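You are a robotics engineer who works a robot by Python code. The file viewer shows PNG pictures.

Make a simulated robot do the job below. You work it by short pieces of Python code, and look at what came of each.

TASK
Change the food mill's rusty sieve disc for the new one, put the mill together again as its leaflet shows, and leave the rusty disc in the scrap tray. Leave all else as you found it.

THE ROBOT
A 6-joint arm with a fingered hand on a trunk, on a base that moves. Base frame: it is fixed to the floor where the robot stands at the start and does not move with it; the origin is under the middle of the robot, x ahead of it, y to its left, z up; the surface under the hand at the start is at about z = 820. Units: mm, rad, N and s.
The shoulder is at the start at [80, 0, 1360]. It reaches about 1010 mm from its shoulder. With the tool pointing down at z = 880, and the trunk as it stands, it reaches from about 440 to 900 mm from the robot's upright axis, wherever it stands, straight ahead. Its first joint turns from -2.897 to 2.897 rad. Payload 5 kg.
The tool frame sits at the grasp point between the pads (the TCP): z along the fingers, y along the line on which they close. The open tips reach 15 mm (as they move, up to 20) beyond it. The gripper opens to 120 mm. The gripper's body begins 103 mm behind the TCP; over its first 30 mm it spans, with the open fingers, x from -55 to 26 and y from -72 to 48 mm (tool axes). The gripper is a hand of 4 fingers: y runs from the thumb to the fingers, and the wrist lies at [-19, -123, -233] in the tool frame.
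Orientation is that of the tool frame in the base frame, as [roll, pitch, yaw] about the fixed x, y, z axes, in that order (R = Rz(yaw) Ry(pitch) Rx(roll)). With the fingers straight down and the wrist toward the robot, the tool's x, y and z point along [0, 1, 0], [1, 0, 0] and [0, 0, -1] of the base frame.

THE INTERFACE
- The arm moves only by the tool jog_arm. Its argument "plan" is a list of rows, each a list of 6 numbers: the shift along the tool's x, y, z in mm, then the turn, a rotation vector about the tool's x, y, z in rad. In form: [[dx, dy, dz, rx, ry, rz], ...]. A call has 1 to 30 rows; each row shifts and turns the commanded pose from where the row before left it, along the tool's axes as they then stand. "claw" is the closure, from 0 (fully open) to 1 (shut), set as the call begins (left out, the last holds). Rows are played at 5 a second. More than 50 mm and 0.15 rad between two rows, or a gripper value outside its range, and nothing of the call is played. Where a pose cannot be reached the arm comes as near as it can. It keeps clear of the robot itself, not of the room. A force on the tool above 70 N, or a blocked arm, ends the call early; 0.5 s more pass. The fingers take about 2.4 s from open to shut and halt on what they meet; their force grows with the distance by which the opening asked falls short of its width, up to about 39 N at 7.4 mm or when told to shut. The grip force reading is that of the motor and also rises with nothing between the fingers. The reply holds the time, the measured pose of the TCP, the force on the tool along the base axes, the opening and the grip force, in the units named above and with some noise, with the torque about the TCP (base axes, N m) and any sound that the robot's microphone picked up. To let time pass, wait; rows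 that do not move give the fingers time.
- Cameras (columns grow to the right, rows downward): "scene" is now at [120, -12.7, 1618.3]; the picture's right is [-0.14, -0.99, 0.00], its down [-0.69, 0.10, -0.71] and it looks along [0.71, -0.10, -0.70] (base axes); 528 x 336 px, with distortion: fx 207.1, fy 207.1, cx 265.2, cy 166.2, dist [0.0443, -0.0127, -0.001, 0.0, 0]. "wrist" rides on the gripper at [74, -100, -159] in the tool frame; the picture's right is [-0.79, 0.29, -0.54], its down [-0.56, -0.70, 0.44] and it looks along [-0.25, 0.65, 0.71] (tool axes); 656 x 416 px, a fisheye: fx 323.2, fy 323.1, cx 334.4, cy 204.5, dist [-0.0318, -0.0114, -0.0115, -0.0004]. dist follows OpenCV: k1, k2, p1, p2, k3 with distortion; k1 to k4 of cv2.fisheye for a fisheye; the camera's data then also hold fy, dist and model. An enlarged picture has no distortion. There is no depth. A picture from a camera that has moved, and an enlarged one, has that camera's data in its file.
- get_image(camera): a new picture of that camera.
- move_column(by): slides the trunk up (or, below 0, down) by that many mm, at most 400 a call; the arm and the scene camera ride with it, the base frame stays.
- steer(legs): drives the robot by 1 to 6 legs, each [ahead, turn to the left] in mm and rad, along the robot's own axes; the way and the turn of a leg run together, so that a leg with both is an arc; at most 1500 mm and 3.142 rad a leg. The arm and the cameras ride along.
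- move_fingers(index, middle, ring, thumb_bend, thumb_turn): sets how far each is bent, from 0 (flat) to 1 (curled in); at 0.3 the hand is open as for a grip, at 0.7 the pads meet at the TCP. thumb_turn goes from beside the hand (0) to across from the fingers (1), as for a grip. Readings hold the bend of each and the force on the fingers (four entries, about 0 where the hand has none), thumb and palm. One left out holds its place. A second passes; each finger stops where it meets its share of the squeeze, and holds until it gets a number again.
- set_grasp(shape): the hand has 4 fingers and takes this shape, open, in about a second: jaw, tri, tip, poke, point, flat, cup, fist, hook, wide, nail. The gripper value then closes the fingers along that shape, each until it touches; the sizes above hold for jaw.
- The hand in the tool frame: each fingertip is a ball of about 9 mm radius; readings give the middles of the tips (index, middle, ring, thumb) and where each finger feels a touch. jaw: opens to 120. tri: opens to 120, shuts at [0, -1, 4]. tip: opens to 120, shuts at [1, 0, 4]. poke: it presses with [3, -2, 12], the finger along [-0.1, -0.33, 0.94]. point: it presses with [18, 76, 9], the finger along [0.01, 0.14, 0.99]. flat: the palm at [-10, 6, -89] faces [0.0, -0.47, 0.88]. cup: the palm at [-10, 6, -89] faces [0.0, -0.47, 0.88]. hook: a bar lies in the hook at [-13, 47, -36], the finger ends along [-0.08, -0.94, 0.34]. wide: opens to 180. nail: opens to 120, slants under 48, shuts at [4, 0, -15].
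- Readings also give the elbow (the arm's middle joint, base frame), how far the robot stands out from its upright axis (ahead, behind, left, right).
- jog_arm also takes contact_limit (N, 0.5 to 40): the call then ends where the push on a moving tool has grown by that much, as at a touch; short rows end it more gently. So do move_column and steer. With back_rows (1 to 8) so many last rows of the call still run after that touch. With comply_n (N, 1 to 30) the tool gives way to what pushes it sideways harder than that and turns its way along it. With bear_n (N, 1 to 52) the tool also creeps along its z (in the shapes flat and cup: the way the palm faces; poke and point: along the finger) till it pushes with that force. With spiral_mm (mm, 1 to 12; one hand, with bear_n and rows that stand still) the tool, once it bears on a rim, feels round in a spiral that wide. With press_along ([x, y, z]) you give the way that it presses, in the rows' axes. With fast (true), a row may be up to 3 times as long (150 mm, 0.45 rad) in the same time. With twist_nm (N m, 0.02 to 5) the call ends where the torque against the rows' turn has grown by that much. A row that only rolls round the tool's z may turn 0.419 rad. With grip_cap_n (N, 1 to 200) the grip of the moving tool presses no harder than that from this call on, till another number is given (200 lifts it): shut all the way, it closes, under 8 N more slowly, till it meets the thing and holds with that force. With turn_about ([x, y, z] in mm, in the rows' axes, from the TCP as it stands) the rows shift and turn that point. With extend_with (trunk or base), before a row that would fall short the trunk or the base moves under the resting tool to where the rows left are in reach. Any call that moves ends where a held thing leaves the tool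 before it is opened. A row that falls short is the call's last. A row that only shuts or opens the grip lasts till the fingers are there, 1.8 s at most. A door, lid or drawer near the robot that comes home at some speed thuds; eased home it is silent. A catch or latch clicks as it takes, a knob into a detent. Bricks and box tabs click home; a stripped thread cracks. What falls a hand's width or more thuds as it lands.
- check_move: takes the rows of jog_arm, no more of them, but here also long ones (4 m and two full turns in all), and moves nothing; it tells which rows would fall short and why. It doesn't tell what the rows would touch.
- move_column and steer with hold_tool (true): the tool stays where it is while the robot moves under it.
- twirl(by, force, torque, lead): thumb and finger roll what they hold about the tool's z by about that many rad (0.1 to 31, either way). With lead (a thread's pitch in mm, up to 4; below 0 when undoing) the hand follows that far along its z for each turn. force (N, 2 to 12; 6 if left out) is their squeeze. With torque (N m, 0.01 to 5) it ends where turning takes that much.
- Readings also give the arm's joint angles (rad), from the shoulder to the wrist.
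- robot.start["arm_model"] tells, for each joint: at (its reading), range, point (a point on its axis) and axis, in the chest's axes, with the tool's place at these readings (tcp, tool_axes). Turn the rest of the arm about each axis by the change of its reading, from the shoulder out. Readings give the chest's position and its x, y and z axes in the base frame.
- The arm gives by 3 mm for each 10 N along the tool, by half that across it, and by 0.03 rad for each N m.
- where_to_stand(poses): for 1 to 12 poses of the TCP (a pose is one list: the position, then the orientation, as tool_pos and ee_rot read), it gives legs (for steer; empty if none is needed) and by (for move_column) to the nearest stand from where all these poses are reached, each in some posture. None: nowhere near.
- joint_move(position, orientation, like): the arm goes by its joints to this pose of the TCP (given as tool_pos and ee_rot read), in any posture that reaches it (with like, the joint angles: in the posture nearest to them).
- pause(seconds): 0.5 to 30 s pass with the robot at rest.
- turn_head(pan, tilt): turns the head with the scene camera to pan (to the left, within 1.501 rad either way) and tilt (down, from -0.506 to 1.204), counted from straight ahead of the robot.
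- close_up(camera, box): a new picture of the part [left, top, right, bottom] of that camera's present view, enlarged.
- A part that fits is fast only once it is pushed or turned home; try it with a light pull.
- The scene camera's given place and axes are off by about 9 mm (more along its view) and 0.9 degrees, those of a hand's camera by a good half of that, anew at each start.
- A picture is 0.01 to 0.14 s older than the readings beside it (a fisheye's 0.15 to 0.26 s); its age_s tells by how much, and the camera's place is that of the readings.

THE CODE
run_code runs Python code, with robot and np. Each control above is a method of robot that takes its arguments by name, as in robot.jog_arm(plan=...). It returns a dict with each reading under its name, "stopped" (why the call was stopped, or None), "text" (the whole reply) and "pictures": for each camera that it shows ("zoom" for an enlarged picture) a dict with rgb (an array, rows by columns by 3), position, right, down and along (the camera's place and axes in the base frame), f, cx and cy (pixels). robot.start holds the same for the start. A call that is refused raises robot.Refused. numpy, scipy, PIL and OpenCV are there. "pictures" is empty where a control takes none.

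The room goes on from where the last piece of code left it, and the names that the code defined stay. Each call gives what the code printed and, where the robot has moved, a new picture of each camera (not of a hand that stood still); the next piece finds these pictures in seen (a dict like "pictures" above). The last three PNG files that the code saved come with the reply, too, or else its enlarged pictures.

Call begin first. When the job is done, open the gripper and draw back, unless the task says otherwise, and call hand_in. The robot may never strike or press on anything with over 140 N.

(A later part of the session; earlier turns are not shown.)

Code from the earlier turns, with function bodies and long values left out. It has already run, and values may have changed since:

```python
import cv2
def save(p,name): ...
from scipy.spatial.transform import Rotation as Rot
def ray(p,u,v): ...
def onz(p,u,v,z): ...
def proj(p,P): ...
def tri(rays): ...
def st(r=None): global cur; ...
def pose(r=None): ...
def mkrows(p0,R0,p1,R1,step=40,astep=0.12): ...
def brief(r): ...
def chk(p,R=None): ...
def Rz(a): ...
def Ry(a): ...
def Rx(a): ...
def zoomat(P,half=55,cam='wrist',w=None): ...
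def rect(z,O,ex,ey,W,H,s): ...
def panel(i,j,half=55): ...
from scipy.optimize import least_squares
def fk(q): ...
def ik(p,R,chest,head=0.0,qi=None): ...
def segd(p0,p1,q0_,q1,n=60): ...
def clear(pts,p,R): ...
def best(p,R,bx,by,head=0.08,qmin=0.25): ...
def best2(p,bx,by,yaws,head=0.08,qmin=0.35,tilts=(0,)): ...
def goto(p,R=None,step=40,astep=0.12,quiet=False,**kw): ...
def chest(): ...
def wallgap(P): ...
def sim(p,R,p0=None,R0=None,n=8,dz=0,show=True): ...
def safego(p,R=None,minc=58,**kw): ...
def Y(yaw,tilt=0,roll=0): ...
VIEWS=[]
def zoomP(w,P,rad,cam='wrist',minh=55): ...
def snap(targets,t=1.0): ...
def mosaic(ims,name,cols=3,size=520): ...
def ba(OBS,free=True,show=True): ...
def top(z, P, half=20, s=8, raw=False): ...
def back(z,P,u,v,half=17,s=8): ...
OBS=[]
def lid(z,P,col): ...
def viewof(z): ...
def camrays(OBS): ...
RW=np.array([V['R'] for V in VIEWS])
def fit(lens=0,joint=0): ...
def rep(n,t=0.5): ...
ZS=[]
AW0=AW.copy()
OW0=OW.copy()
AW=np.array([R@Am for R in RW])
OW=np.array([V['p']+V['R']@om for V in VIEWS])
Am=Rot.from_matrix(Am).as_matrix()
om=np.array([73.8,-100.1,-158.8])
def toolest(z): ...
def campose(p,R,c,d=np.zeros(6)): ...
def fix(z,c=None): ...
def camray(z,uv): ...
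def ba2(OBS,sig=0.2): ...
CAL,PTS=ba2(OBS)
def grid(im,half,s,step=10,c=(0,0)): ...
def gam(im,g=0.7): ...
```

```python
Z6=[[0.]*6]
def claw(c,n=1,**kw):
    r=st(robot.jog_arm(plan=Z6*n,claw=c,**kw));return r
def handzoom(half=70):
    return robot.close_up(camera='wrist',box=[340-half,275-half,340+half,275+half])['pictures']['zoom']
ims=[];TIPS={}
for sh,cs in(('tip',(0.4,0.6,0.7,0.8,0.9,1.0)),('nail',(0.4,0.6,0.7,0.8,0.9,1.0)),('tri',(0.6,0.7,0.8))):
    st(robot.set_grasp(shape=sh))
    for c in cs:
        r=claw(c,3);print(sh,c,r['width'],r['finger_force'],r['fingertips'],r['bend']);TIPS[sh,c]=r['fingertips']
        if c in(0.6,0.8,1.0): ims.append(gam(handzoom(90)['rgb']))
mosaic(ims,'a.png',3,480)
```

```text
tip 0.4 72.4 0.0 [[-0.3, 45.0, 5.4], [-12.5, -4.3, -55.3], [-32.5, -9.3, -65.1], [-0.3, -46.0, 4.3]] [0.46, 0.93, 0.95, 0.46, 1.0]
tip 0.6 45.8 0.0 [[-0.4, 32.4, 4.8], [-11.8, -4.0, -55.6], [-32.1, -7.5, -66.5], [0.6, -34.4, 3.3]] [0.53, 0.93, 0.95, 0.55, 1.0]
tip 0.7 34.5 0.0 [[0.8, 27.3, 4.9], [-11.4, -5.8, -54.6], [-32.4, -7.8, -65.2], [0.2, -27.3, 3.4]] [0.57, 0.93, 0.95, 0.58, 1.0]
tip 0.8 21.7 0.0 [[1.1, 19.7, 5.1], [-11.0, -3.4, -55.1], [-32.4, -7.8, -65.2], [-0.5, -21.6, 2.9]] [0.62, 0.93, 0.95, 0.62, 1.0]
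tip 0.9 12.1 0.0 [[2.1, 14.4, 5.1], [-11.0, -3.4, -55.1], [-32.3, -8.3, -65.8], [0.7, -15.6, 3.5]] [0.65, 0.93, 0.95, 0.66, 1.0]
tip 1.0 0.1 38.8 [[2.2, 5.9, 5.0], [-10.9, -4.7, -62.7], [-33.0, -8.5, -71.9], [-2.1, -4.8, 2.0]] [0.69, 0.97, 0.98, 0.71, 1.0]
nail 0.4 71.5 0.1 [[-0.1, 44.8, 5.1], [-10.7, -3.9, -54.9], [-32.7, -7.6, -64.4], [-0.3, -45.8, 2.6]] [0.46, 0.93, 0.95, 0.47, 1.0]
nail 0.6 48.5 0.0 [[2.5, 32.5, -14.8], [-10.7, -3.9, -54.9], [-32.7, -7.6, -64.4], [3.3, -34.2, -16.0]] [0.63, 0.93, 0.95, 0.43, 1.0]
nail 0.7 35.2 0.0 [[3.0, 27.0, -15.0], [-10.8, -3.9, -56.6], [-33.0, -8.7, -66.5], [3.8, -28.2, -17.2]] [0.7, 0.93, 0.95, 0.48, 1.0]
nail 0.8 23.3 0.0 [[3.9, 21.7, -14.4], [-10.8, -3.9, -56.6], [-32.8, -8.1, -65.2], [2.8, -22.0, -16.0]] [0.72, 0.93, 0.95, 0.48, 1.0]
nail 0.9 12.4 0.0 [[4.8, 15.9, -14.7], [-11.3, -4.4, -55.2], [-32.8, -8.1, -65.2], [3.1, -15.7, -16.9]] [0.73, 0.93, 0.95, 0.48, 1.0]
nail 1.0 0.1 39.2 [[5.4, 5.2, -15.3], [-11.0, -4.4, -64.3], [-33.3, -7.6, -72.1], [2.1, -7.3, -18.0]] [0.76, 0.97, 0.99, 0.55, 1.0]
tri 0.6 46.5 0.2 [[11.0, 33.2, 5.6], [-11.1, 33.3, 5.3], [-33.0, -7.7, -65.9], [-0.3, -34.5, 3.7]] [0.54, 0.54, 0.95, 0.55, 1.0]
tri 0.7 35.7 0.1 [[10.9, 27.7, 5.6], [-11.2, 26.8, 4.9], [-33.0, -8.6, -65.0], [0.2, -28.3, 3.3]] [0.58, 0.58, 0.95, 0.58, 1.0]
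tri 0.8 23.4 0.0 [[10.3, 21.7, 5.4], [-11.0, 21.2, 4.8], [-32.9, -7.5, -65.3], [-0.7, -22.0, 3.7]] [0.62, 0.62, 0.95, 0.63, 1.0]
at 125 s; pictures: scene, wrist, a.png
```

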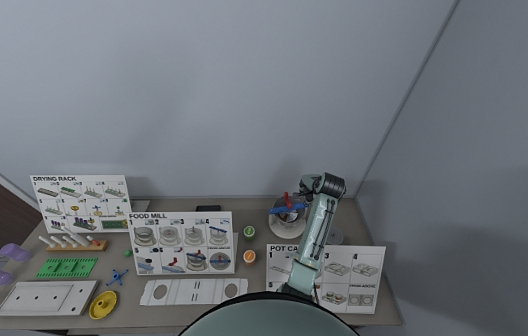

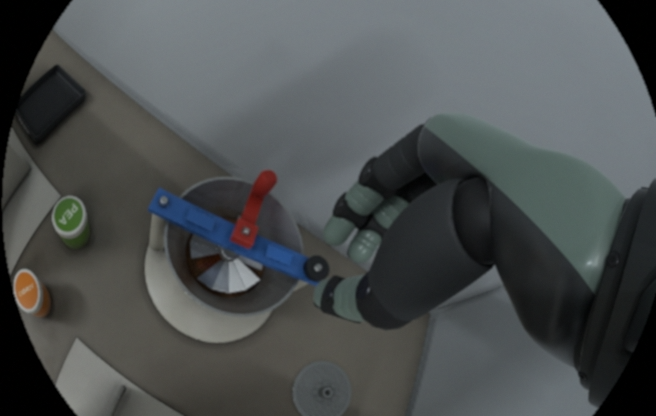

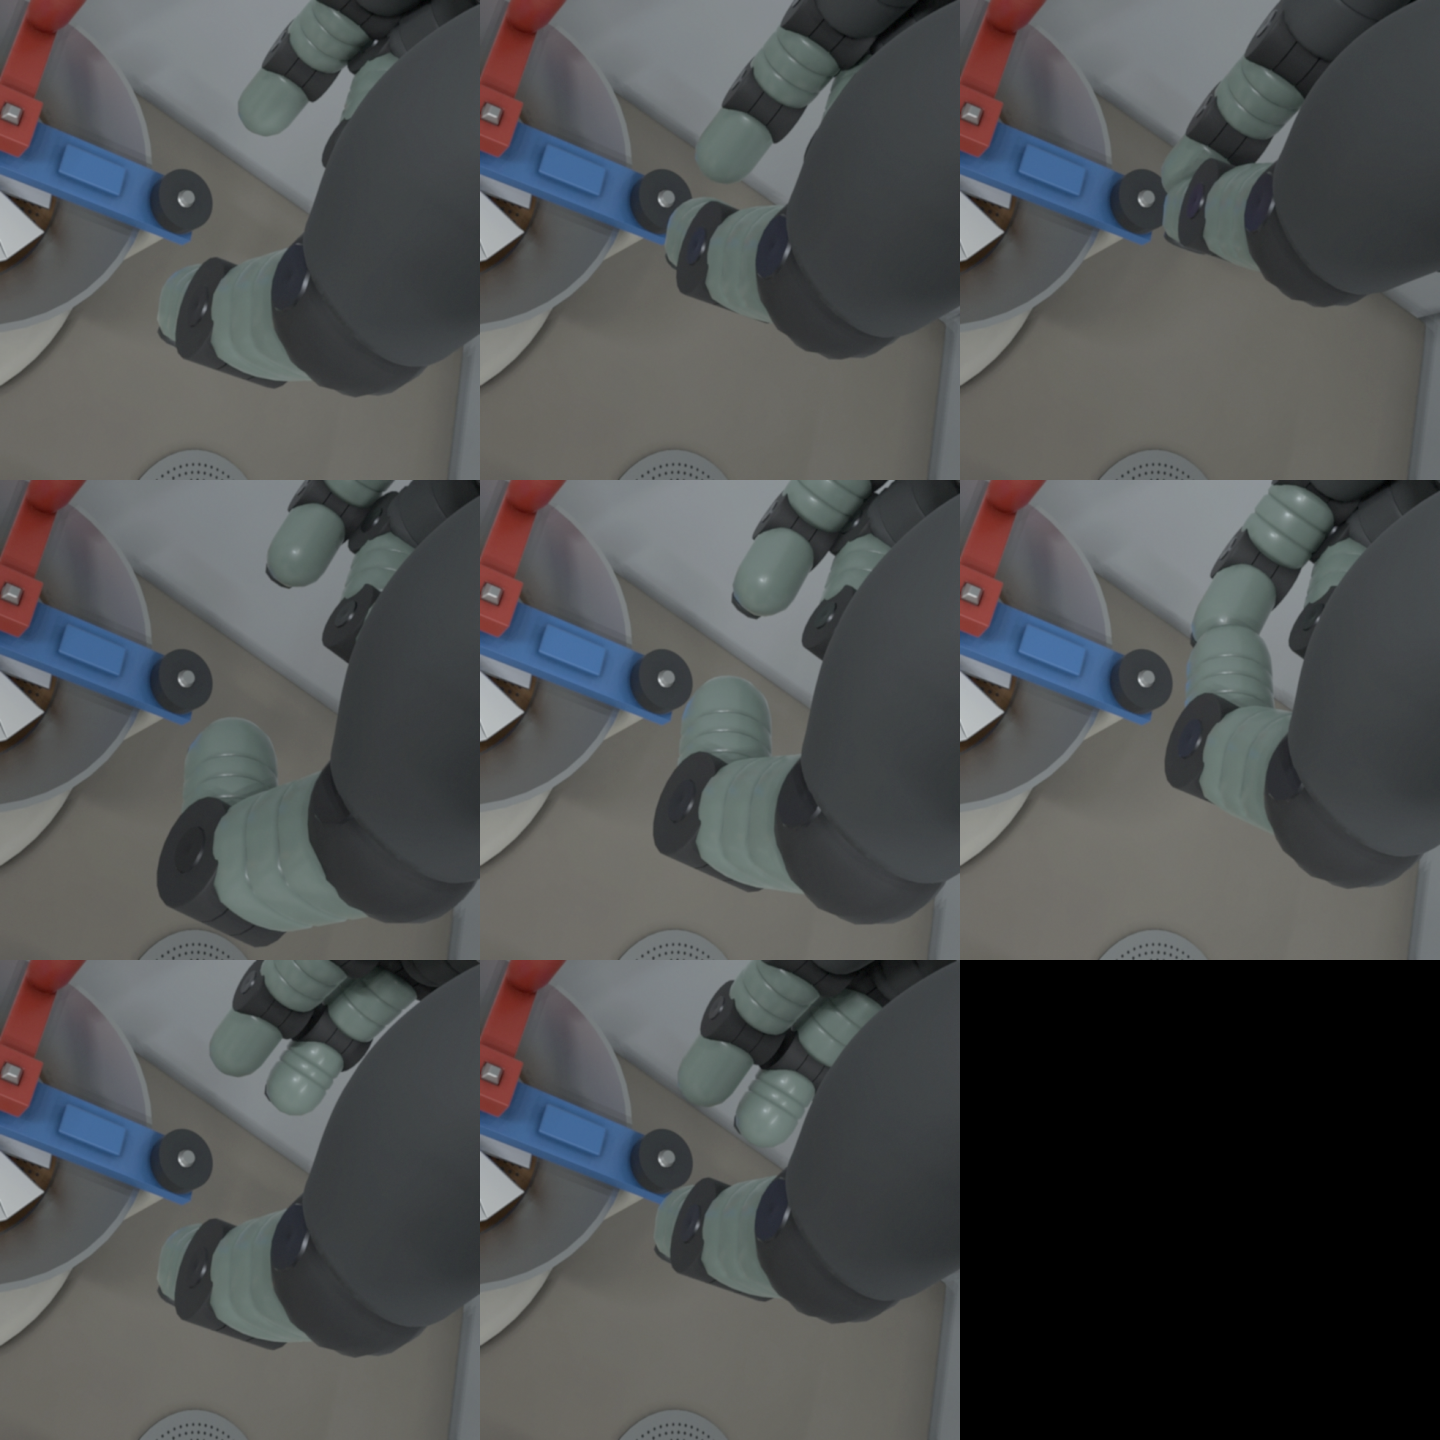

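```python
st(robot.set_grasp(shape='tip'))
TG2=dict(pcTL=([739,-48,1080],40),pcTR=([750,-465,1084],40),fmTR=([857,110,1080],40))
n0=len(VIEWS)
for p,R in [([760,-200,1180],Y(0.0,-0.2)),([730,-380,1180],Y(-0.3,-0.2)),([780,-420,1200],Y(0.3,-0.2)),([820,-80,1200],Y(0.7,-0.2))]:
    try:
        safego(p,R);snap(TG2)
    except RuntimeError as e: print(p,e)
mosaic([V['w'] for V in VIEWS[n0:]],'a.png',2,560)
ims=[];lab=[]
for k in TG2:
    for i in range(n0,len(VIEWS)):
        if k in VIEWS[i]: ims.append(grid(top(VIEWS[i][k],TG2[k][0],40,4),40,4));lab.append((k,i))
print(lab);mosaic(ims,'b.png',4,320)
```

```text
t 127.2 pos [757.8, -199.5, 1179.3] rot [2.934, -0.001, 1.573] F [0.4, -0.1, 0.1] w 113.7 ff 0.0 stop None
t 130.8 pos [727.9, -380.9, 1181.0] rot [2.942, 0.0, 1.267] F [-0.6, -0.7, -0.5] w 113.7 ff 0.1 stop None
t 134.3 pos [779.1, -418.5, 1199.5] rot [2.946, -0.002, 1.876] F [0.0, -0.2, -0.2] w 113.7 ff 0.0 stop None
t 139.0 pos [820.4, -79.5, 1196.9] rot [2.943, 0.004, 2.265] F [-0.1, 0.8, 0.4] w 113.7 ff 0.1 stop None
[('pcTL', 12), ('pcTL', 14), ('pcTL', 15), ('pcTR', 12), ('pcTR', 13), ('pcTR', 14), ('fmTR', 12), ('fmTR', 14), ('fmTR', 15)]
at 141 s; pictures: scene, wrist, a.png, b.png
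```

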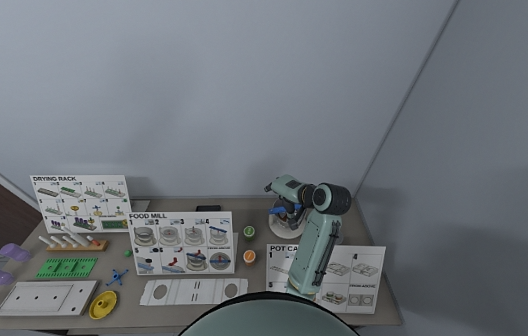

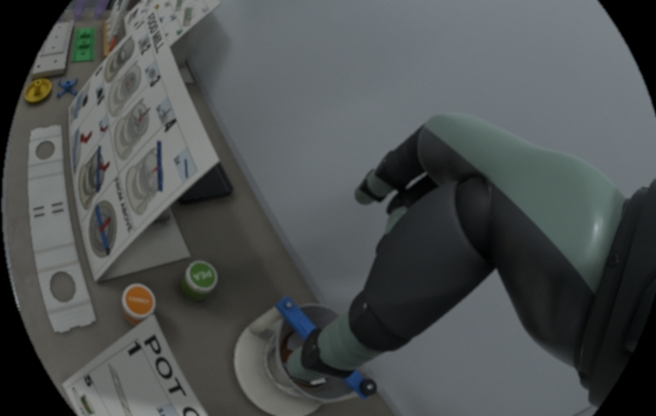

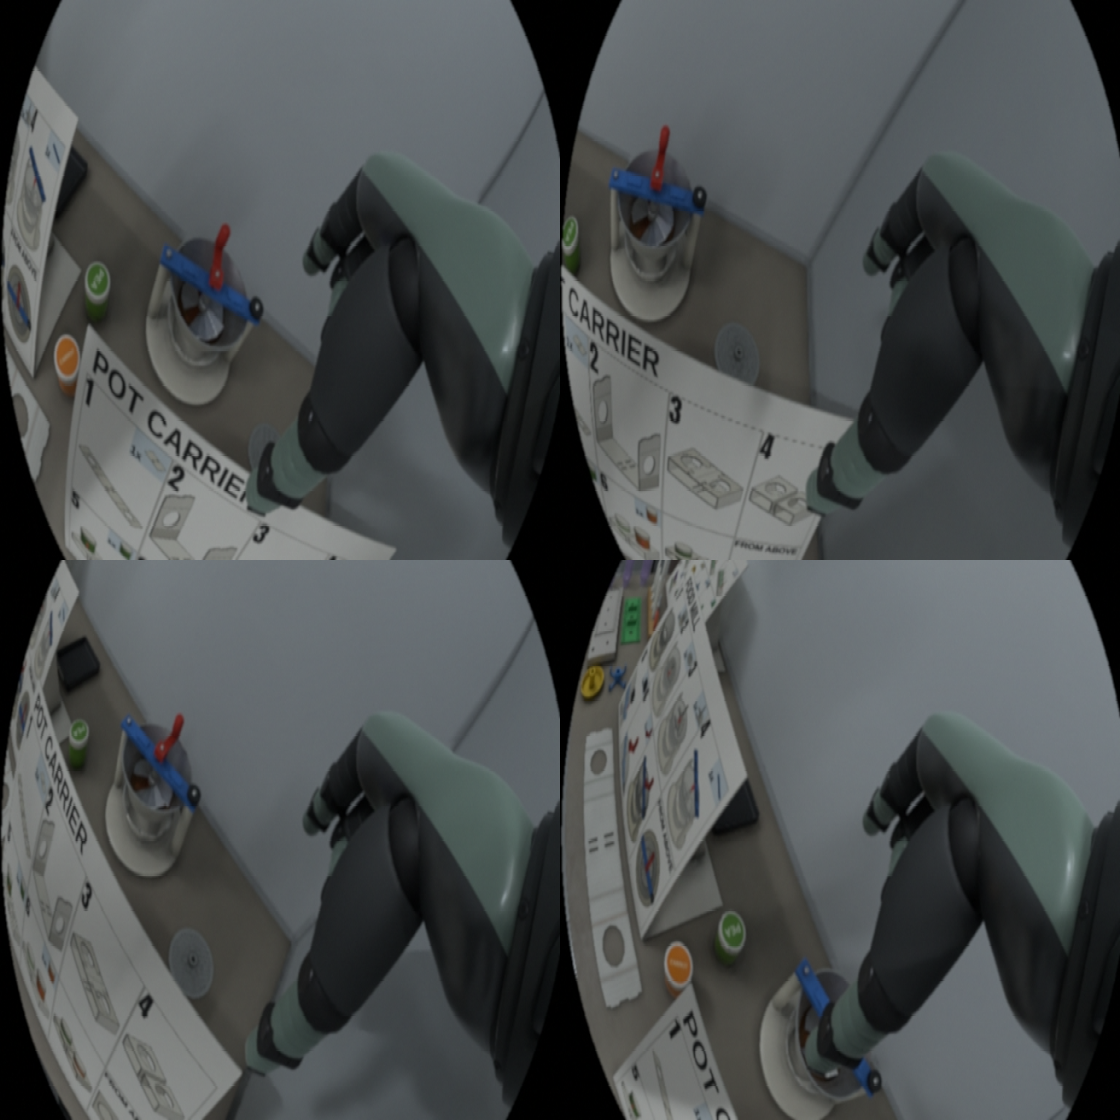

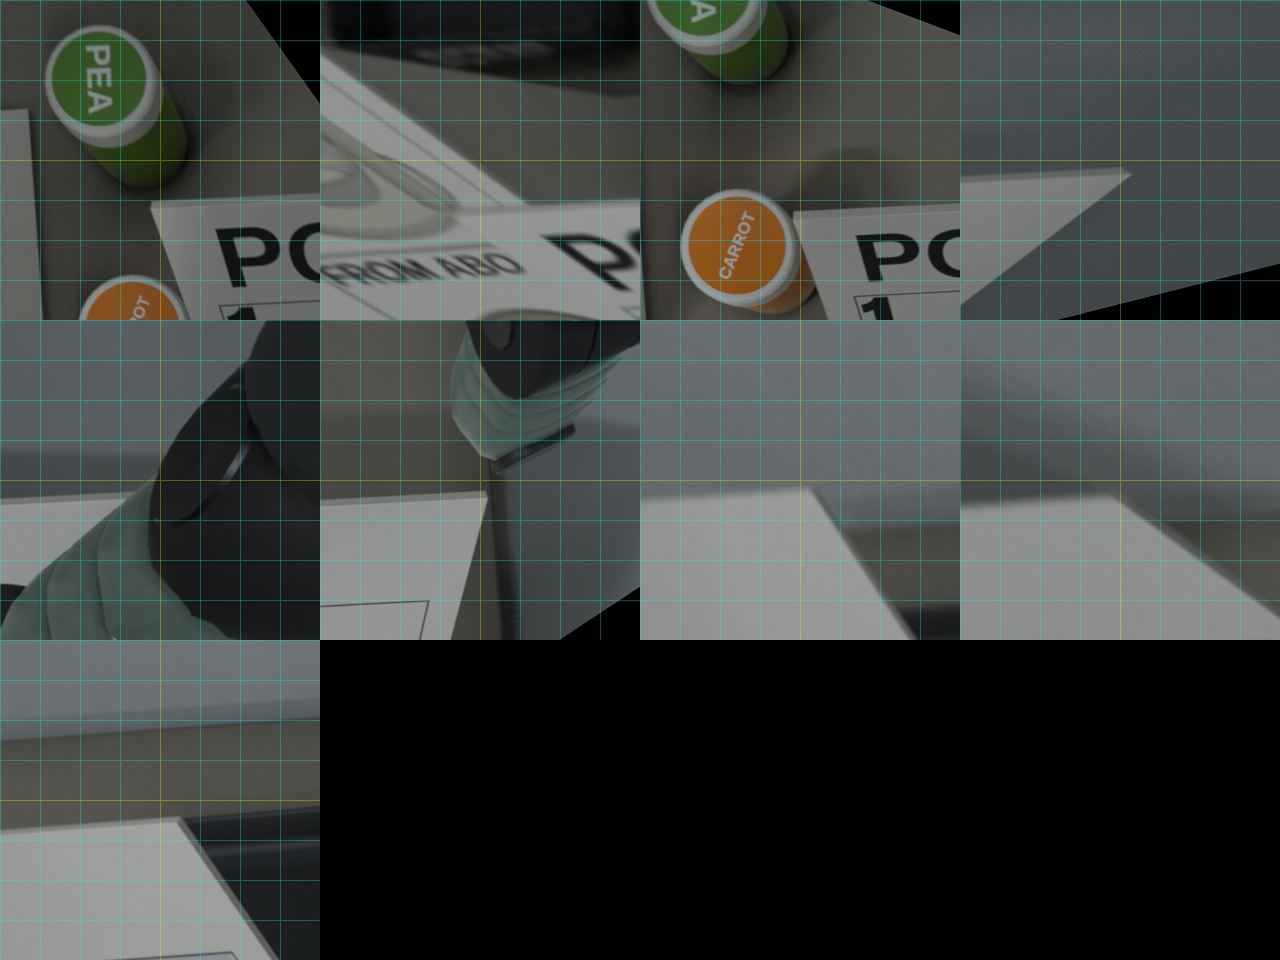

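```python
def tr(k,P,l,half=40,s=4):
    return tri([ray(fix(VIEWS[i][k]),*back(VIEWS[i][k],P,u,v,half,s)) for i,u,v in l])
print(tr('pcTL',TG2['pcTL'][0],[(12,151,202),(14,125,208),(15,154,212)]))
print(tr('pcTR',TG2['pcTR'][0],[(12,169,169),(14,166,171)]))
print(tr('fmTR',TG2['fmTR'][0],[(12,168,167),(14,152,175),(15,179,177)]))
# table back corner and back edge
kx,ky=656/560,416/560
print('corner',tri([ray(fix(VIEWS[13]['w']),(807-560)*kx,265*ky),ray(fix(VIEWS[14]['w']),290*kx,(943-560)*ky),ray(fix(VIEWS[11]['w']),275,137)]))
for uv in[(303,30),(305,200),(313,390)]: print(onz(fix(VIEWS[5]['w']),*uv,820))
mosaic([grid(gam(top(VIEWS[i]['w'],[950,-100,820],400,1)),400,1,50) for i in (5,14)],'a.png',2,800)
mosaic([grid(gam(top(VIEWS[i]['disc'],[922,-370,823],60,4)),60,4,10) for i in (0,2,6,9,10,11) if 'disc' in VIEWS[i]],'b.png',3,480)
```

```text
(array([ 724.716,  -48.21 , 1086.852]), [0.6520293457647409, 0.3665177728949927, 0.3046775731523669])
(array([ 747.232, -466.356, 1084.523]), [0.20776073884907334, 0.207760738848984])
(array([ 848.394,  100.763, 1086.128]), [0.8590308731654037, 0.4139501847542629, 0.5721550977859698])
corner (array([1152.838, -528.119,  817.751]), [4.717819837858215, 2.461433498754409, 2.442355542920361])
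[1066.669  656.983  820.   ]
[1111.015   77.955  820.   ]
[1133.099 -245.123  820.   ]
at 141 s; pictures: a.png, b.png
```

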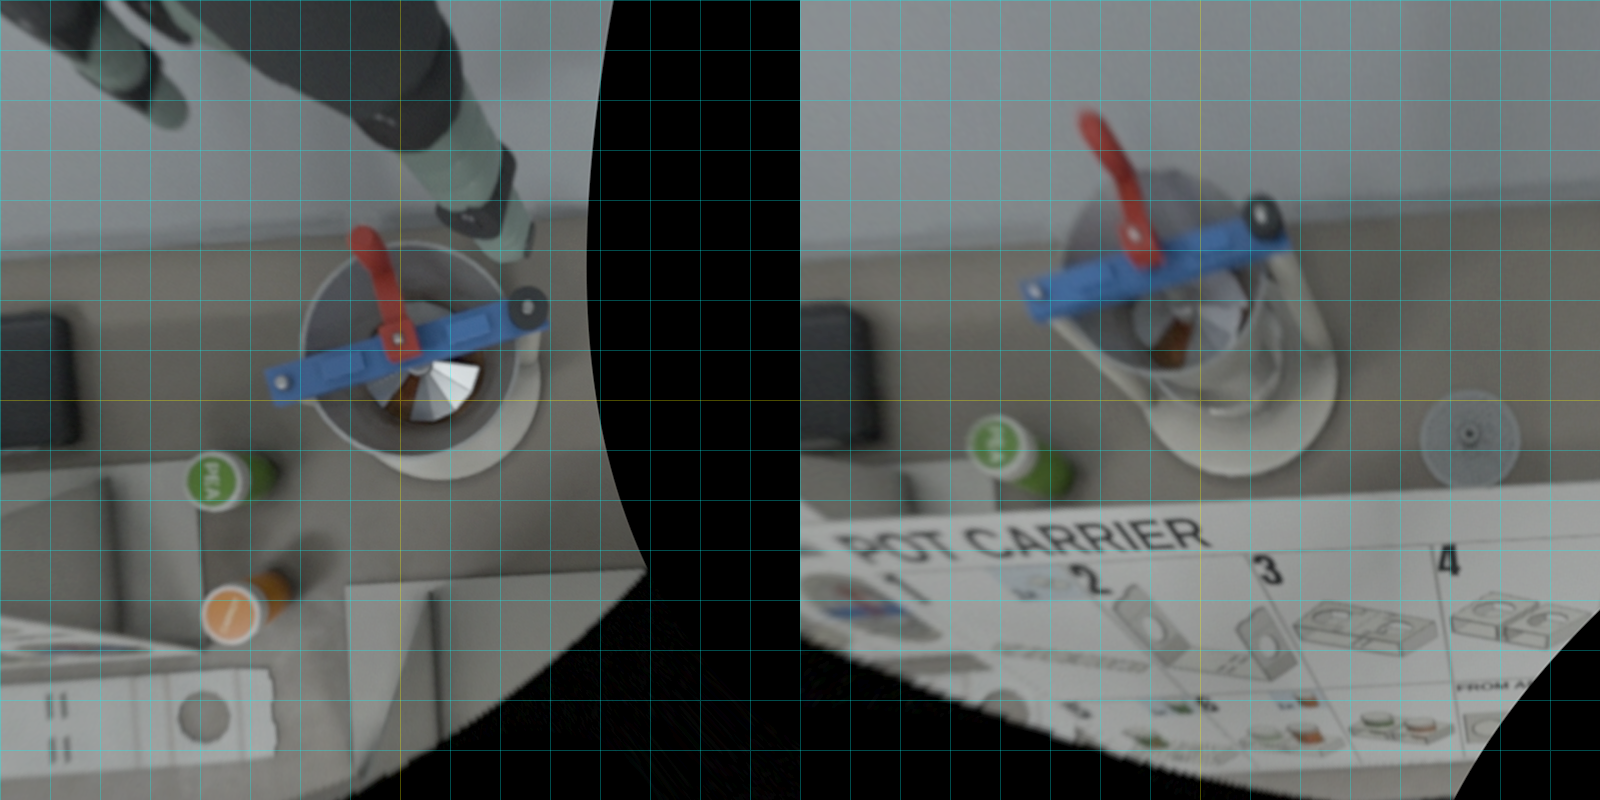

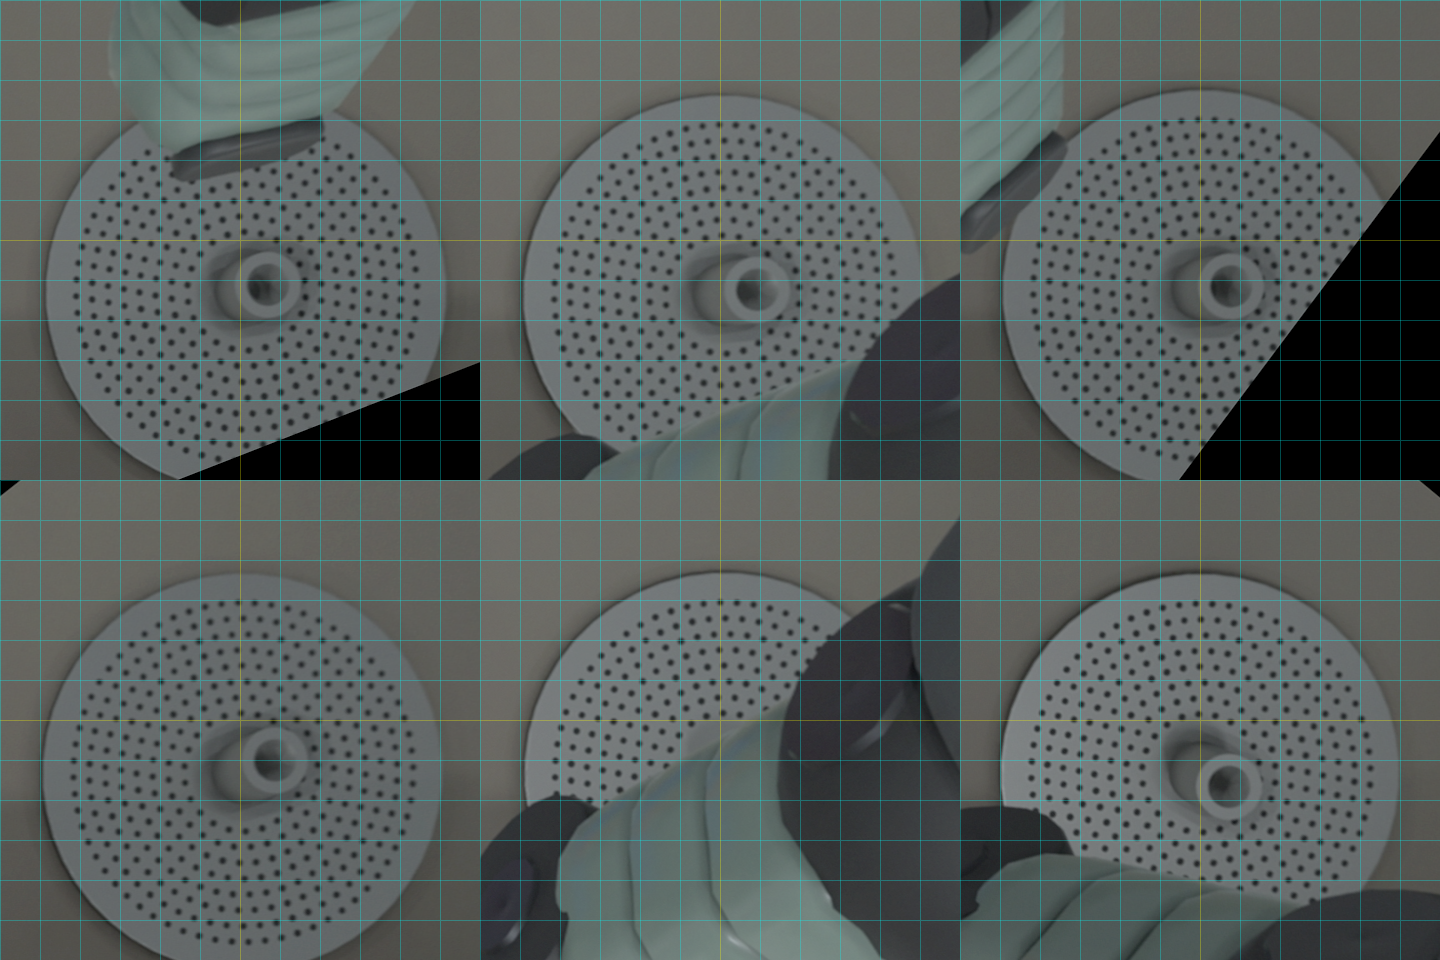

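```python
from scipy.spatial import cKDTree
print('newhub',tr('disc',[922,-370,823],[(0,268,285),(2,277,289),(6,271,286),(9,274,281),(11,269,306)],60,4))
def quad(a,b,c,d,s=6):
    a,b,c,d=map(lambda v:np.array(v,float),(a,b,c,d))
    u=np.linspace(0,1,int(max(np.linalg.norm(b-a),np.linalg.norm(c-d))/s)+2)[:,None,None];v=np.linspace(0,1,int(max(np.linalg.norm(d-a),np.linalg.norm(c-b))/s)+2)[None,:,None]
    return ((a+(b-a)*u)*(1-v)+(d+(c-d)*u)*v).reshape(-1,3)
def cyl(c,r0,r1,z0,z1,s=5,cap=True):
    P=[]
    for t in np.linspace(0,1,int(abs(z1-z0)/s)+2):
        r=r0+(r1-r0)*t
        for a in np.linspace(0,2*np.pi,int(2*np.pi*r/s)+4): P.append([c[0]+r*np.cos(a),c[1]+r*np.sin(a),z0+(z1-z0)*t])
    if cap:
        for r in np.arange(0,r1,s):
            for a in np.linspace(0,2*np.pi,int(2*np.pi*r/s)+2): P.append([c[0]+r*np.cos(a),c[1]+r*np.sin(a),z1])
    return np.array(P)
MC=np.array([969.7,-141.9]);PIN=np.array([945.2,-57.6]);STUD=np.array([994.1,-226.2])
OB={}
OB['pc']=np.vstack([quad([725,-48,1087],[747,-466,1086],[597,-475,822],[575,-56,822]),quad([765,-132,822],[725,-132,1040],[600,-135,850],[580,-135,822]),quad([778,-385,822],[738,-385,1040],[613,-388,850],[593,-388,822])])
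OB['fm']=np.vstack([quad([848,101,1087],[822,520,1087],[672,512,822],[698,93,822]),quad([872,188,822],[822,186,1040],[712,180,850],[692,180,822])])
OB['pots']=np.vstack([cyl([873,44],26,26,820,883),cyl([758,28.6],26,26,820,883)])
OB['mill']=np.vstack([cyl(MC,50,79,895,945,cap=False),cyl(MC,100,100,820,828),cyl(PIN,10,10,828,946),cyl(STUD,10,10,828,946),cyl(PIN,5,5,946,960),cyl(STUD,4,4,946,968)])
OB['bridge']=quad([953.8,-42.9,954],[1010,-235,954],[985,-242,954],[929,-50,954],4)
OB['nut']=cyl(STUD,14,14,954,964)
OB['shaft']=cyl(MC,6,4,915,977)
def trees():
    global KD
    KD={k:cKDTree(v) for k,v in OB.items()}
trees()
def chain(a,b,ra,rb,n):
    t=np.linspace(0,1,n)[:,None];return np.hstack([np.array(a)+t*(np.array(b,float)-a),ra+t*(rb-ra)])
HAND=np.vstack([chain([0,-30,-30],[3,-55,-75],13,22,5),chain([3,-55,-75],[-8,-48,-115],22,30,3),chain([3,36,-30],[8,45,-80],12,14,5),chain([-12,0,-55],[-14,42,-60],11,13,4),chain([-34,-5,-62],[-38,40,-62],11,13,4),
   chain([-42,30,-105],[10,30,-105],18,18,4),chain([-15,-15,-130],[-19,-80,-177],46,40,5),chain([74,-100,-159],[82,-121,-182],20,22,2),chain([80,-115,-175],[0,-100,-200],14,14,5)])
def spheres(p,R,pts):
    H=np.hstack([HAND[:,:3]@R.T+p,HAND[:,3:]])
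    return dict(hand=H,wrist=chain(p+R@np.array([-19,-80,-177.]),pts[5],40,42,4),fore=chain(pts[3],pts[5],48,38,25),up=chain(pts[1],pts[3],55,50,15))
def gaps(p,R,pts,skip=()):
    out={}
    for n,S in spheres(np.array(p,float),R,pts).items():
        g=[((KD[k].query(S[:,:3])[0]-S[:,3]).min(),k) for k in KD if k not in skip]
        g.append(((1114-0.069*S[:,1]-S[:,0]-S[:,3]).min(),'wall'));g.append(((S[:,1]+530+(1150-S[:,0])*0.07-S[:,3]).min(),'rwall'))
        m=min(g);out[n]=(int(round(m[0])),m[1])
    return out
QI=[0,0.7,0,0.8,0,-1.0,0]
def heights(p,R,base=None,hs=None,qmin=0.3,skip=()):
    c,h=chest()
    if base is not None: c=np.array([base[0],base[1],0.]);h=base[2]
    out=[]
    for z in hs or np.arange(1560,1300,-20):
        wr=np.array(p)+R@np.array([-19,-123,-233.]);cc=np.array([c[0],c[1],z])
        if np.linalg.norm(wr-cc-Rz(h)@np.array([80,0,0]))>750: continue
        q,e,pts=ik(p,R,cc,h,qi=QI)
        if e>1 or q[3]<qmin: continue
        out.append((int(z),round(float(q[3]),2),gaps(p,R,pts,skip)))
        if len(out)>=2: break
    return out
def sim(p,R,p0=None,R0=None,n=8,dz=0,show=True,skip=()):
    if p0 is None: p0,R0=pose()
    c,h=chest();c=c+[0,0,dz];q=np.array(cur['joint angles']);rv=Rot.from_matrix(R0.T@R).as_rotvec();W={};em=0;q3=9
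    for t in np.linspace(0,1,n+1)[1:]:
        pp=p0+t*(np.array(p)-p0);RR=R0@Rot.from_rotvec(rv*t).as_matrix()
        q,e,pts=ik(pp,RR,c,h,qi=q);em=max(em,e);q3=min(q3,q[3])
        for k,v in gaps(pp,RR,pts,skip).items(): W[k]=min(W.get(k,(999,'')),v)
    if show: print('gaps',W,'ikerr',round(em,1),'q',q.round(2))
    return W,em,q3
def safego(p,R=None,minc=12,skip=(),**kw):
    R=pose()[1] if R is None else R
    W,em,q3=sim(p,R,show=False,skip=skip)
    if min(v[0] for v in W.values())<minc or em>1.5 or q3<0.2:
        sim(p,R,skip=skip); raise RuntimeError('unsafe move')
    return goto(p,R,**kw)
print('crank grasp',heights([970,-142,973],Y(-1.3)))
print('crank lift',heights([970,-142,1030],Y(-1.3)))
for y_ in(-0.6,0.28,1.0): print('nut',y_,heights([994,-226,963],Y(y_)))
print('bridge',heights([970,-142,954],Y(0.28)))
for y_ in(-1.0,-0.5,0.28,0.8):print('olddisc',y_,heights([970,-142,908],Y(y_),skip=('bridge','shaft','nut')))
for y_ in(-1.9,-1.57,-1.3):print('newdisc',y_,heights([909,-370,835],Y(y_),skip=('bridge','shaft','nut')))
for P in([1020,90,834],[1020,150,834],[1020,20,834],[960,120,834],[1050,-350,834],[1040,-420,834]):
    for y_ in(-1.3,-0.6,0.08,0.6):print(P,y_,heights(P,Y(y_))[:1])
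```

```text
newhub (array([ 909.051, -371.101,  834.29 ]), [0.6577981811934257, 0.45479285575734973, 0.717853515061978, 0.2292986647966351, 0.6468810951445588])
crank grasp [(1560, 1.23, {'hand': (24, 'shaft'), 'wrist': (148, 'fm'), 'fore': (78, 'pc'), 'up': (142, 'pc')}), (1540, 1.28, {'hand': (24, 'shaft'), 'wrist': (148, 'fm'), 'fore': (66, 'pc'), 'up': (130, 'pc')})]
crank lift [(1560, 1.38, {'hand': (74, 'shaft'), 'wrist': (149, 'wall'), 'fore': (101, 'pc'), 'up': (141, 'pc')}), (1540, 1.42, {'hand': (74, 'shaft'), 'wrist': (149, 'wall'), 'fore': (89, 'pc'), 'up': (127, 'pc')})]
nut -0.6 [(1560, 1.32, {'hand': (20, 'nut'), 'wrist': (138, 'shaft'), 'fore': (66, 'pc'), 'up': (161, 'pc')}), (1540, 1.37, {'hand': (20, 'nut'), 'wrist': (138, 'shaft'), 'fore': (57, 'pc'), 'up': (150, 'pc')})]
nut 0.28 [(1560, 1.18, {'hand': (20, 'nut'), 'wrist': (139, 'pc'), 'fore': (74, 'pc'), 'up': (157, 'pc')}), (1540, 1.24, {'hand': (20, 'nut'), 'wrist': (139, 'pc'), 'fore': (65, 'pc'), 'up': (146, 'pc')})]
nut 1.0 [(1560, 0.62, {'hand': (20, 'nut'), 'wrist': (128, 'wall'), 'fore': (126, 'pc'), 'up': (175, 'pc')}), (1540, 0.73, {'hand': (20, 'nut'), 'wrist': (128, 'wall'), 'fore': (110, 'pc'), 'up': (152, 'pc')})]
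bridge [(1560, 1.37, {'hand': (14, 'shaft'), 'wrist': (118, 'pc'), 'fore': (58, 'pc'), 'up': (174, 'pc')}), (1540, 1.42, {'hand': (14, 'shaft'), 'wrist': (118, 'pc'), 'fore': (50, 'pc'), 'up': (164, 'pc')})]
olddisc -1.0 [(1560, 1.16, {'hand': (17, 'mill'), 'wrist': (91, 'mill'), 'fore': (36, 'pc'), 'up': (156, 'pc')}), (1540, 1.23, {'hand': (17, 'mill'), 'wrist': (91, 'mill'), 'fore': (26, 'pc'), 'up': (148, 'pc')})]
olddisc -0.5 [(1560, 1.3, {'hand': (16, 'mill'), 'wrist': (94, 'pc'), 'fore': (26, 'pc'), 'up': (180, 'pc')}), (1540, 1.37, {'hand': (16, 'mill'), 'wrist': (94, 'pc'), 'fore': (19, 'pc'), 'up': (171, 'pc')})]
olddisc 0.28 [(1560, 1.22, {'hand': (21, 'mill'), 'wrist': (94, 'pc'), 'fore': (30, 'pc'), 'up': (172, 'pc')}), (1540, 1.29, {'hand': (21, 'mill'), 'wrist': (94, 'pc'), 'fore': (22, 'pc'), 'up': (164, 'pc')})]
olddisc 0.8 [(1560, 0.96, {'hand': (21, 'mill'), 'wrist': (93, 'mill'), 'fore': (50, 'pc'), 'up': (148, 'pc')}), (1540, 1.04, {'hand': (21, 'mill'), 'wrist': (93, 'mill'), 'fore': (40, 'pc'), 'up': (137, 'pc')})]
newdisc -1.9 [(1520, 0.47, {'hand': (56, 'mill'), 'wrist': (62, 'mill'), 'fore': (41, 'pc'), 'up': (121, 'pc')}), (1500, 0.65, {'hand': (56, 'mill'), 'wrist': (62, 'mill'), 'fore': (17, 'pc'), 'up': (100, 'pc')})]
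newdisc -1.57 [(1560, 0.55, {'hand': (29, 'mill'), 'wrist': (72, 'mill'), 'fore': (26, 'pc'), 'up': (147, 'pc')}), (1540, 0.72, {'hand': (29, 'mill'), 'wrist': (72, 'mill'), 'fore': (9, 'pc'), 'up': (133, 'pc')})]
newdisc -1.3 [(1560, 0.78, {'hand': (32, 'mill'), 'wrist': (81, 'pc'), 'fore': (-3, 'pc'), 'up': (155, 'pc')}), (1540, 0.9, {'hand': (32, 'mill'), 'wrist': (81, 'pc'), 'fore': (-14, 'pc'), 'up': (148, 'pc')})]
[1020, 90, 834] -1.3 [(1420, 0.39, {'hand': (10, 'wall'), 'wrist': (83, 'wall'), 'fore': (-9, 'fm'), 'up': (120, 'pc')})]
[1020, 90, 834] -0.6 [(1540, 0.37, {'hand': (33, 'wall'), 'wrist': (23, 'fm'), 'fore': (-19, 'fm'), 'up': (160, 'pc')})]
[1020, 90, 834] 0.08 [(1560, 0.6, {'hand': (29, 'wall'), 'wrist': (26, 'fm'), 'fore': (12, 'fm'), 'up': (143, 'pc')})]
[1020, 90, 834] 0.6 [(1540, 0.57, {'hand': (21, 'wall'), 'wrist': (53, 'bridge'), 'fore': (43, 'pc'), 'up': (122, 'pc')})]
[1020, 150, 834] -1.3 [(1360, 0.44, {'hand': (5, 'wall'), 'wrist': (78, 'wall'), 'fore': (-22, 'fm'), 'up': (126, 'pc')})]
[1020, 150, 834] -0.6 [(1500, 0.49, {'hand': (29, 'wall'), 'wrist': (27, 'fm'), 'fore': (-26, 'fm'), 'up': (148, 'pc')})]
[1020, 150, 834] 0.08 [(1560, 0.34, {'hand': (25, 'wall'), 'wrist': (14, 'fm'), 'fore': (-23, 'fm'), 'up': (168, 'pc')})]
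[1020, 150, 834] 0.6 [(1540, 0.42, {'hand': (17, 'wall'), 'wrist': (50, 'fm'), 'fore': (18, 'fm'), 'up': (137, 'pc')})]
[1020, 20, 834] -1.3 [(1460, 0.44, {'hand': (14, 'wall'), 'wrist': (82, 'fm'), 'fore': (-7, 'fm'), 'up': (106, 'pc')})]
[1020, 20, 834] -0.6 [(1560, 0.46, {'hand': (25, 'mill'), 'wrist': (27, 'fm'), 'fore': (4, 'fm'), 'up': (149, 'pc')})]
[1020, 20, 834] 0.08 [(1560, 0.71, {'hand': (15, 'bridge'), 'wrist': (29, 'bridge'), 'fore': (23, 'pc'), 'up': (137, 'pc')})]
[1020, 20, 834] 0.6 [(1560, 0.38, {'hand': (11, 'bridge'), 'wrist': (15, 'mill'), 'fore': (60, 'pc'), 'up': (145, 'pc')})]
[960, 120, 834] -1.3 [(1480, 0.48, {'hand': (30, 'pots'), 'wrist': (29, 'fm'), 'fore': (-25, 'fm'), 'up': (152, 'pc')})]
[960, 120, 834] -0.6 [(1560, 0.69, {'hand': (25, 'fm'), 'wrist': (-28, 'fm'), 'fore': (-36, 'fm'), 'up': (170, 'pc')})]
[960, 120, 834] 0.08 [(1560, 0.95, {'hand': (-14, 'fm'), 'wrist': (-32, 'fm'), 'fore': (-28, 'fm'), 'up': (169, 'pc')})]
[960, 120, 834] 0.6 [(1560, 0.86, {'hand': (-15, 'fm'), 'wrist': (30, 'fm'), 'fore': (26, 'pc'), 'up': (151, 'pc')})]
[1050, -350, 834] -1.3 [(1420, 0.5, {'hand': (10, 'wall'), 'wrist': (22, 'nut'), 'fore': (27, 'pc'), 'up': (53, 'pc')})]
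[1050, -350, 834] -0.6 [(1480, 0.53, {'hand': (8, 'mill'), 'wrist': (55, 'nut'), 'fore': (26, 'pc'), 'up': (95, 'pc')})]
[1050, -350, 834] 0.08 [(1440, 0.49, {'hand': (29, 'wall'), 'wrist': (105, 'nut'), 'fore': (17, 'pc'), 'up': (84, 'pc')})]
[1050, -350, 834] 0.6 [(1340, 0.33, {'hand': (21, 'wall'), 'wrist': (66, 'rwall'), 'fore': (14, 'pc'), 'up': (50, 'pc')})]
[1040, -420, 834] -1.3 [(1400, 0.46, {'hand': (25, 'wall'), 'wrist': (74, 'nut'), 'fore': (23, 'pc'), 'up': (51, 'pc')})]
[1040, -420, 834] -0.6 [(1460, 0.4, {'hand': (46, 'nut'), 'wrist': (113, 'rwall'), 'fore': (31, 'pc'), 'up': (101, 'pc')})]
[1040, -420, 834] 0.08 [(1400, 0.32, {'hand': (44, 'wall'), 'wrist': (55, 'rwall'), 'fore': (21, 'pc'), 'up': (87, 'pc')})]
[1040, -420, 834] 0.6 []
at 141 s; pictures: none, as the robot has not moved
```

```python
def rel(d,rv=(0,0,0),step=10,n=None,pad=0,quiet=False,**kw):
    # relative move in base axes (shift d, turn rv) from the commanded pose
    p0,R0=pose();d=np.array(d,float);R1=Rot.from_rotvec(rv).as_matrix()@R0
    rows=mkrows(p0,R0,p0+d,R1,step if n is None else max(np.linalg.norm(d)/n+1e-6,1e-3),0.1)+Z6*pad
    r=st(robot.jog_arm(plan=rows,**kw))
    if not quiet or r['stopped']: brief(r)
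    return r
def look(P,rad=30,t=0.5):
    V=snap(dict(z=(P,rad)),t);return V['z']
def zat(z,uv,xy):
    o,d=ray(fix(z),*uv);t=(np.array(xy)-o[:2])@d[:2]/(d[:2]@d[:2]);return (o+t*d)
P_=np.array([969.9,-141.2,968.3])
safego([900,-120,1130],Y(-0.3))
claw(0.72)
safego([970.8,-141.7,1060],Y(-1.30))
safego([970.8,-141.7,1000],Y(-1.30),step=20)
z=look([970.8,-141.7,965],40)
mosaic([gam(z['rgb']),grid(gam(top(z,[970.8,-141.7,972.5],25,13)),25,13,5)],'a.png',2,650)
print(toolest(z)[0],cur['fingertips'],cur['width'])
```

```text
t 145.4 pos [902.6, -120.3, 1130.7] rot [3.135, 0.002, 1.274] F [-0.2, -0.4, -0.1] w 113.7 ff 0.1 stop None
t 150.1 pos [968.8, -141.2, 1058.6] rot [3.14, 0.003, 0.269] F [-0.3, 0.0, 0.9] w 30.3 ff 0.1 stop None
t 151.2 pos [972.2, -143.5, 1000.2] rot [-3.14, 0.001, 0.269] F [0.1, 0.1, 0.3] w 30.3 ff 0.1 stop None
[ 971.739 -143.488 1000.297] [[0.8, 25.2, 5.0], [-11.9, -3.6, -55.6], [-32.7, -8.4, -66.1], [-0.6, -27.0, 3.7]] 30.3
at 152 s; pictures: scene, wrist, a.png
```

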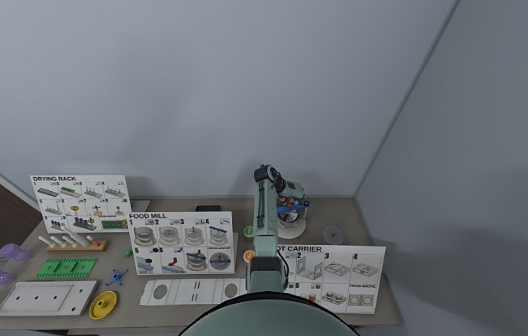

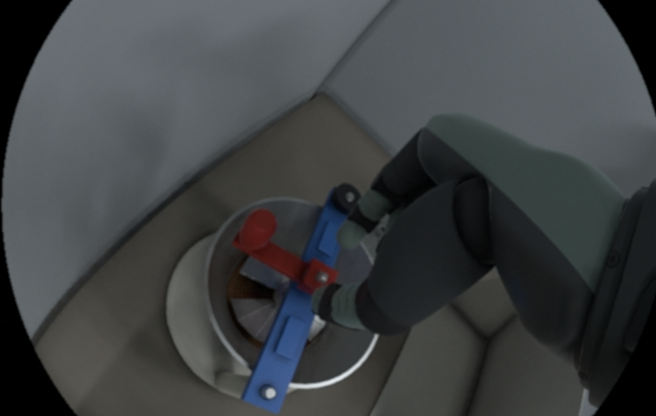

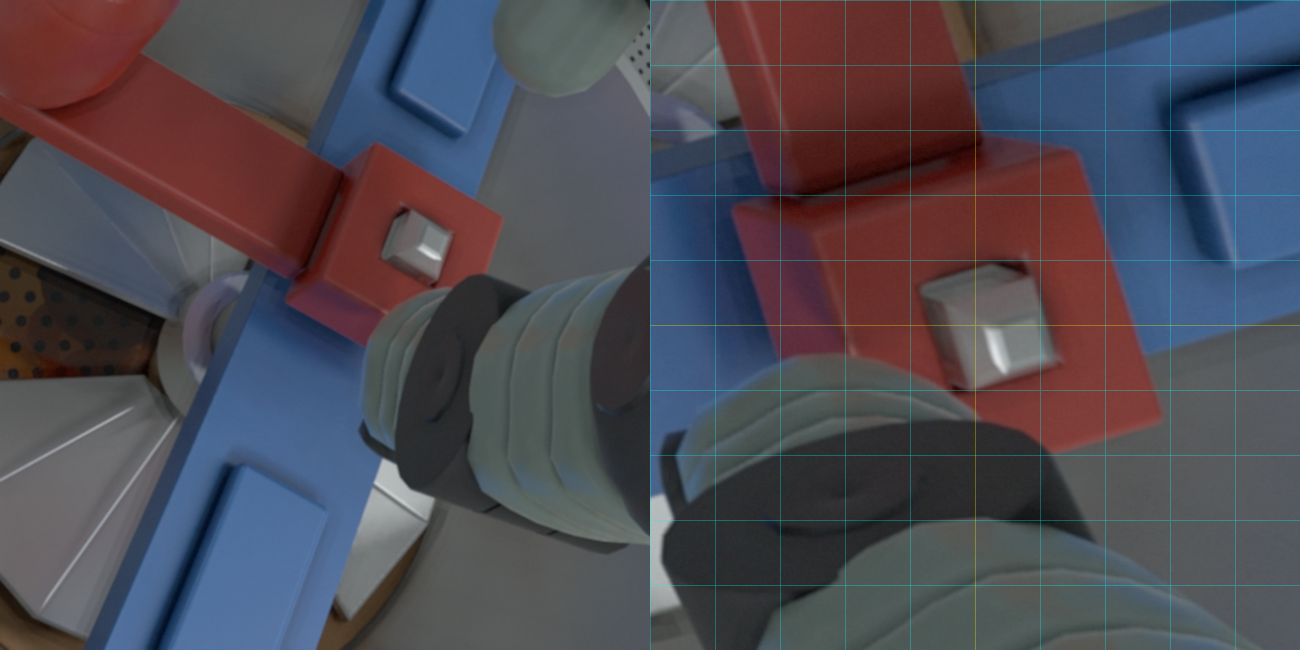

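```python
rel([-0.8,0.2,-27.5],step=5,contact_limit=4)
z=look([970.8,-141.7,965],40);print(toolest(z)[0],cur['finger forces'])
r=claw(1.0,4,grip_cap_n=18);brief(r);print(r['fingertips'],r['finger forces'])
zc1=look([970.8,-141.7,965],40);print(cur['text'])
mosaic([gam(z['rgb']),gam(zc1['rgb'])],'a.png',2,650)
```

```text
t 153.2 pos [971.1, -141.8, 973.5] rot [-3.14, 0.001, 0.269] F [-0.4, 0.8, 0.4] w 30.3 ff 0.0 stop None
[ 971.171 -141.567  974.222] [0.1, 0.1, 0.0, 0.0, 0.1, 0.0]
t 155.4 pos [970.7, -141.9, 973.7] rot [-3.14, 0.001, 0.269] F [-0.5, -0.2, 0.0] w 18.7 ff 18.0 stop None
[[3.4, 16.1, 5.6], [-11.4, -4.0, -65.4], [-33.1, -6.9, -73.8], [-0.6, -18.0, 3.1]] [16.3, 0.0, 0.0, 0.0, 16.5, 0.1]
clock: 155.9
tool_pos: [970.7, -141.9, 973.8]
ee_rot: [-3.14, 0.001, 0.269]
force: [-1.0, -0.7, -0.3]
mean force: [-0.87, -0.21, 0.01]
moment: [-0.01, 0.02, 0.0]
width: 18.5
finger_force: 17.8
shape: tip
bend: [0.65, 1.0, 1.0, 0.63, 1.0]
finger forces: [16.3, 0.0, 0.0, 0.0, 16.5, 0.0]
fingertips: [[3.4, 16.1, 5.6], [-11.3, -2.8, -69.2], [-33.0, -6.3, -77.2], [-0.9, -19.1, 3.4]]
touch: [[3.6, 11.0, 4.4], -, -, [0.5, -11.7, 3.4]]
joint angles: [0.007, 0.449, 0.0, 1.229, -0.63, -1.536, 1.344]
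elbow: [577.5, -54.4, 1208.4]
trunk travel left (down, up): [-838.0, 2.0]
robot x, y, heading: [285.1, -75.3, 0.069]
stands out: [743.0, 296.0, 338.0, 338.0]
chest position: [286.3, -71.4, 1558.2]
chest axes: [[0.9973, 0.0741, 0.0], [-0.0741, 0.9973, 0.0], [0.0, 0.0, 1.0]]
head pan, tilt: [0.0, 0.799]
at 156 s; pictures: scene, wrist, a.png
```

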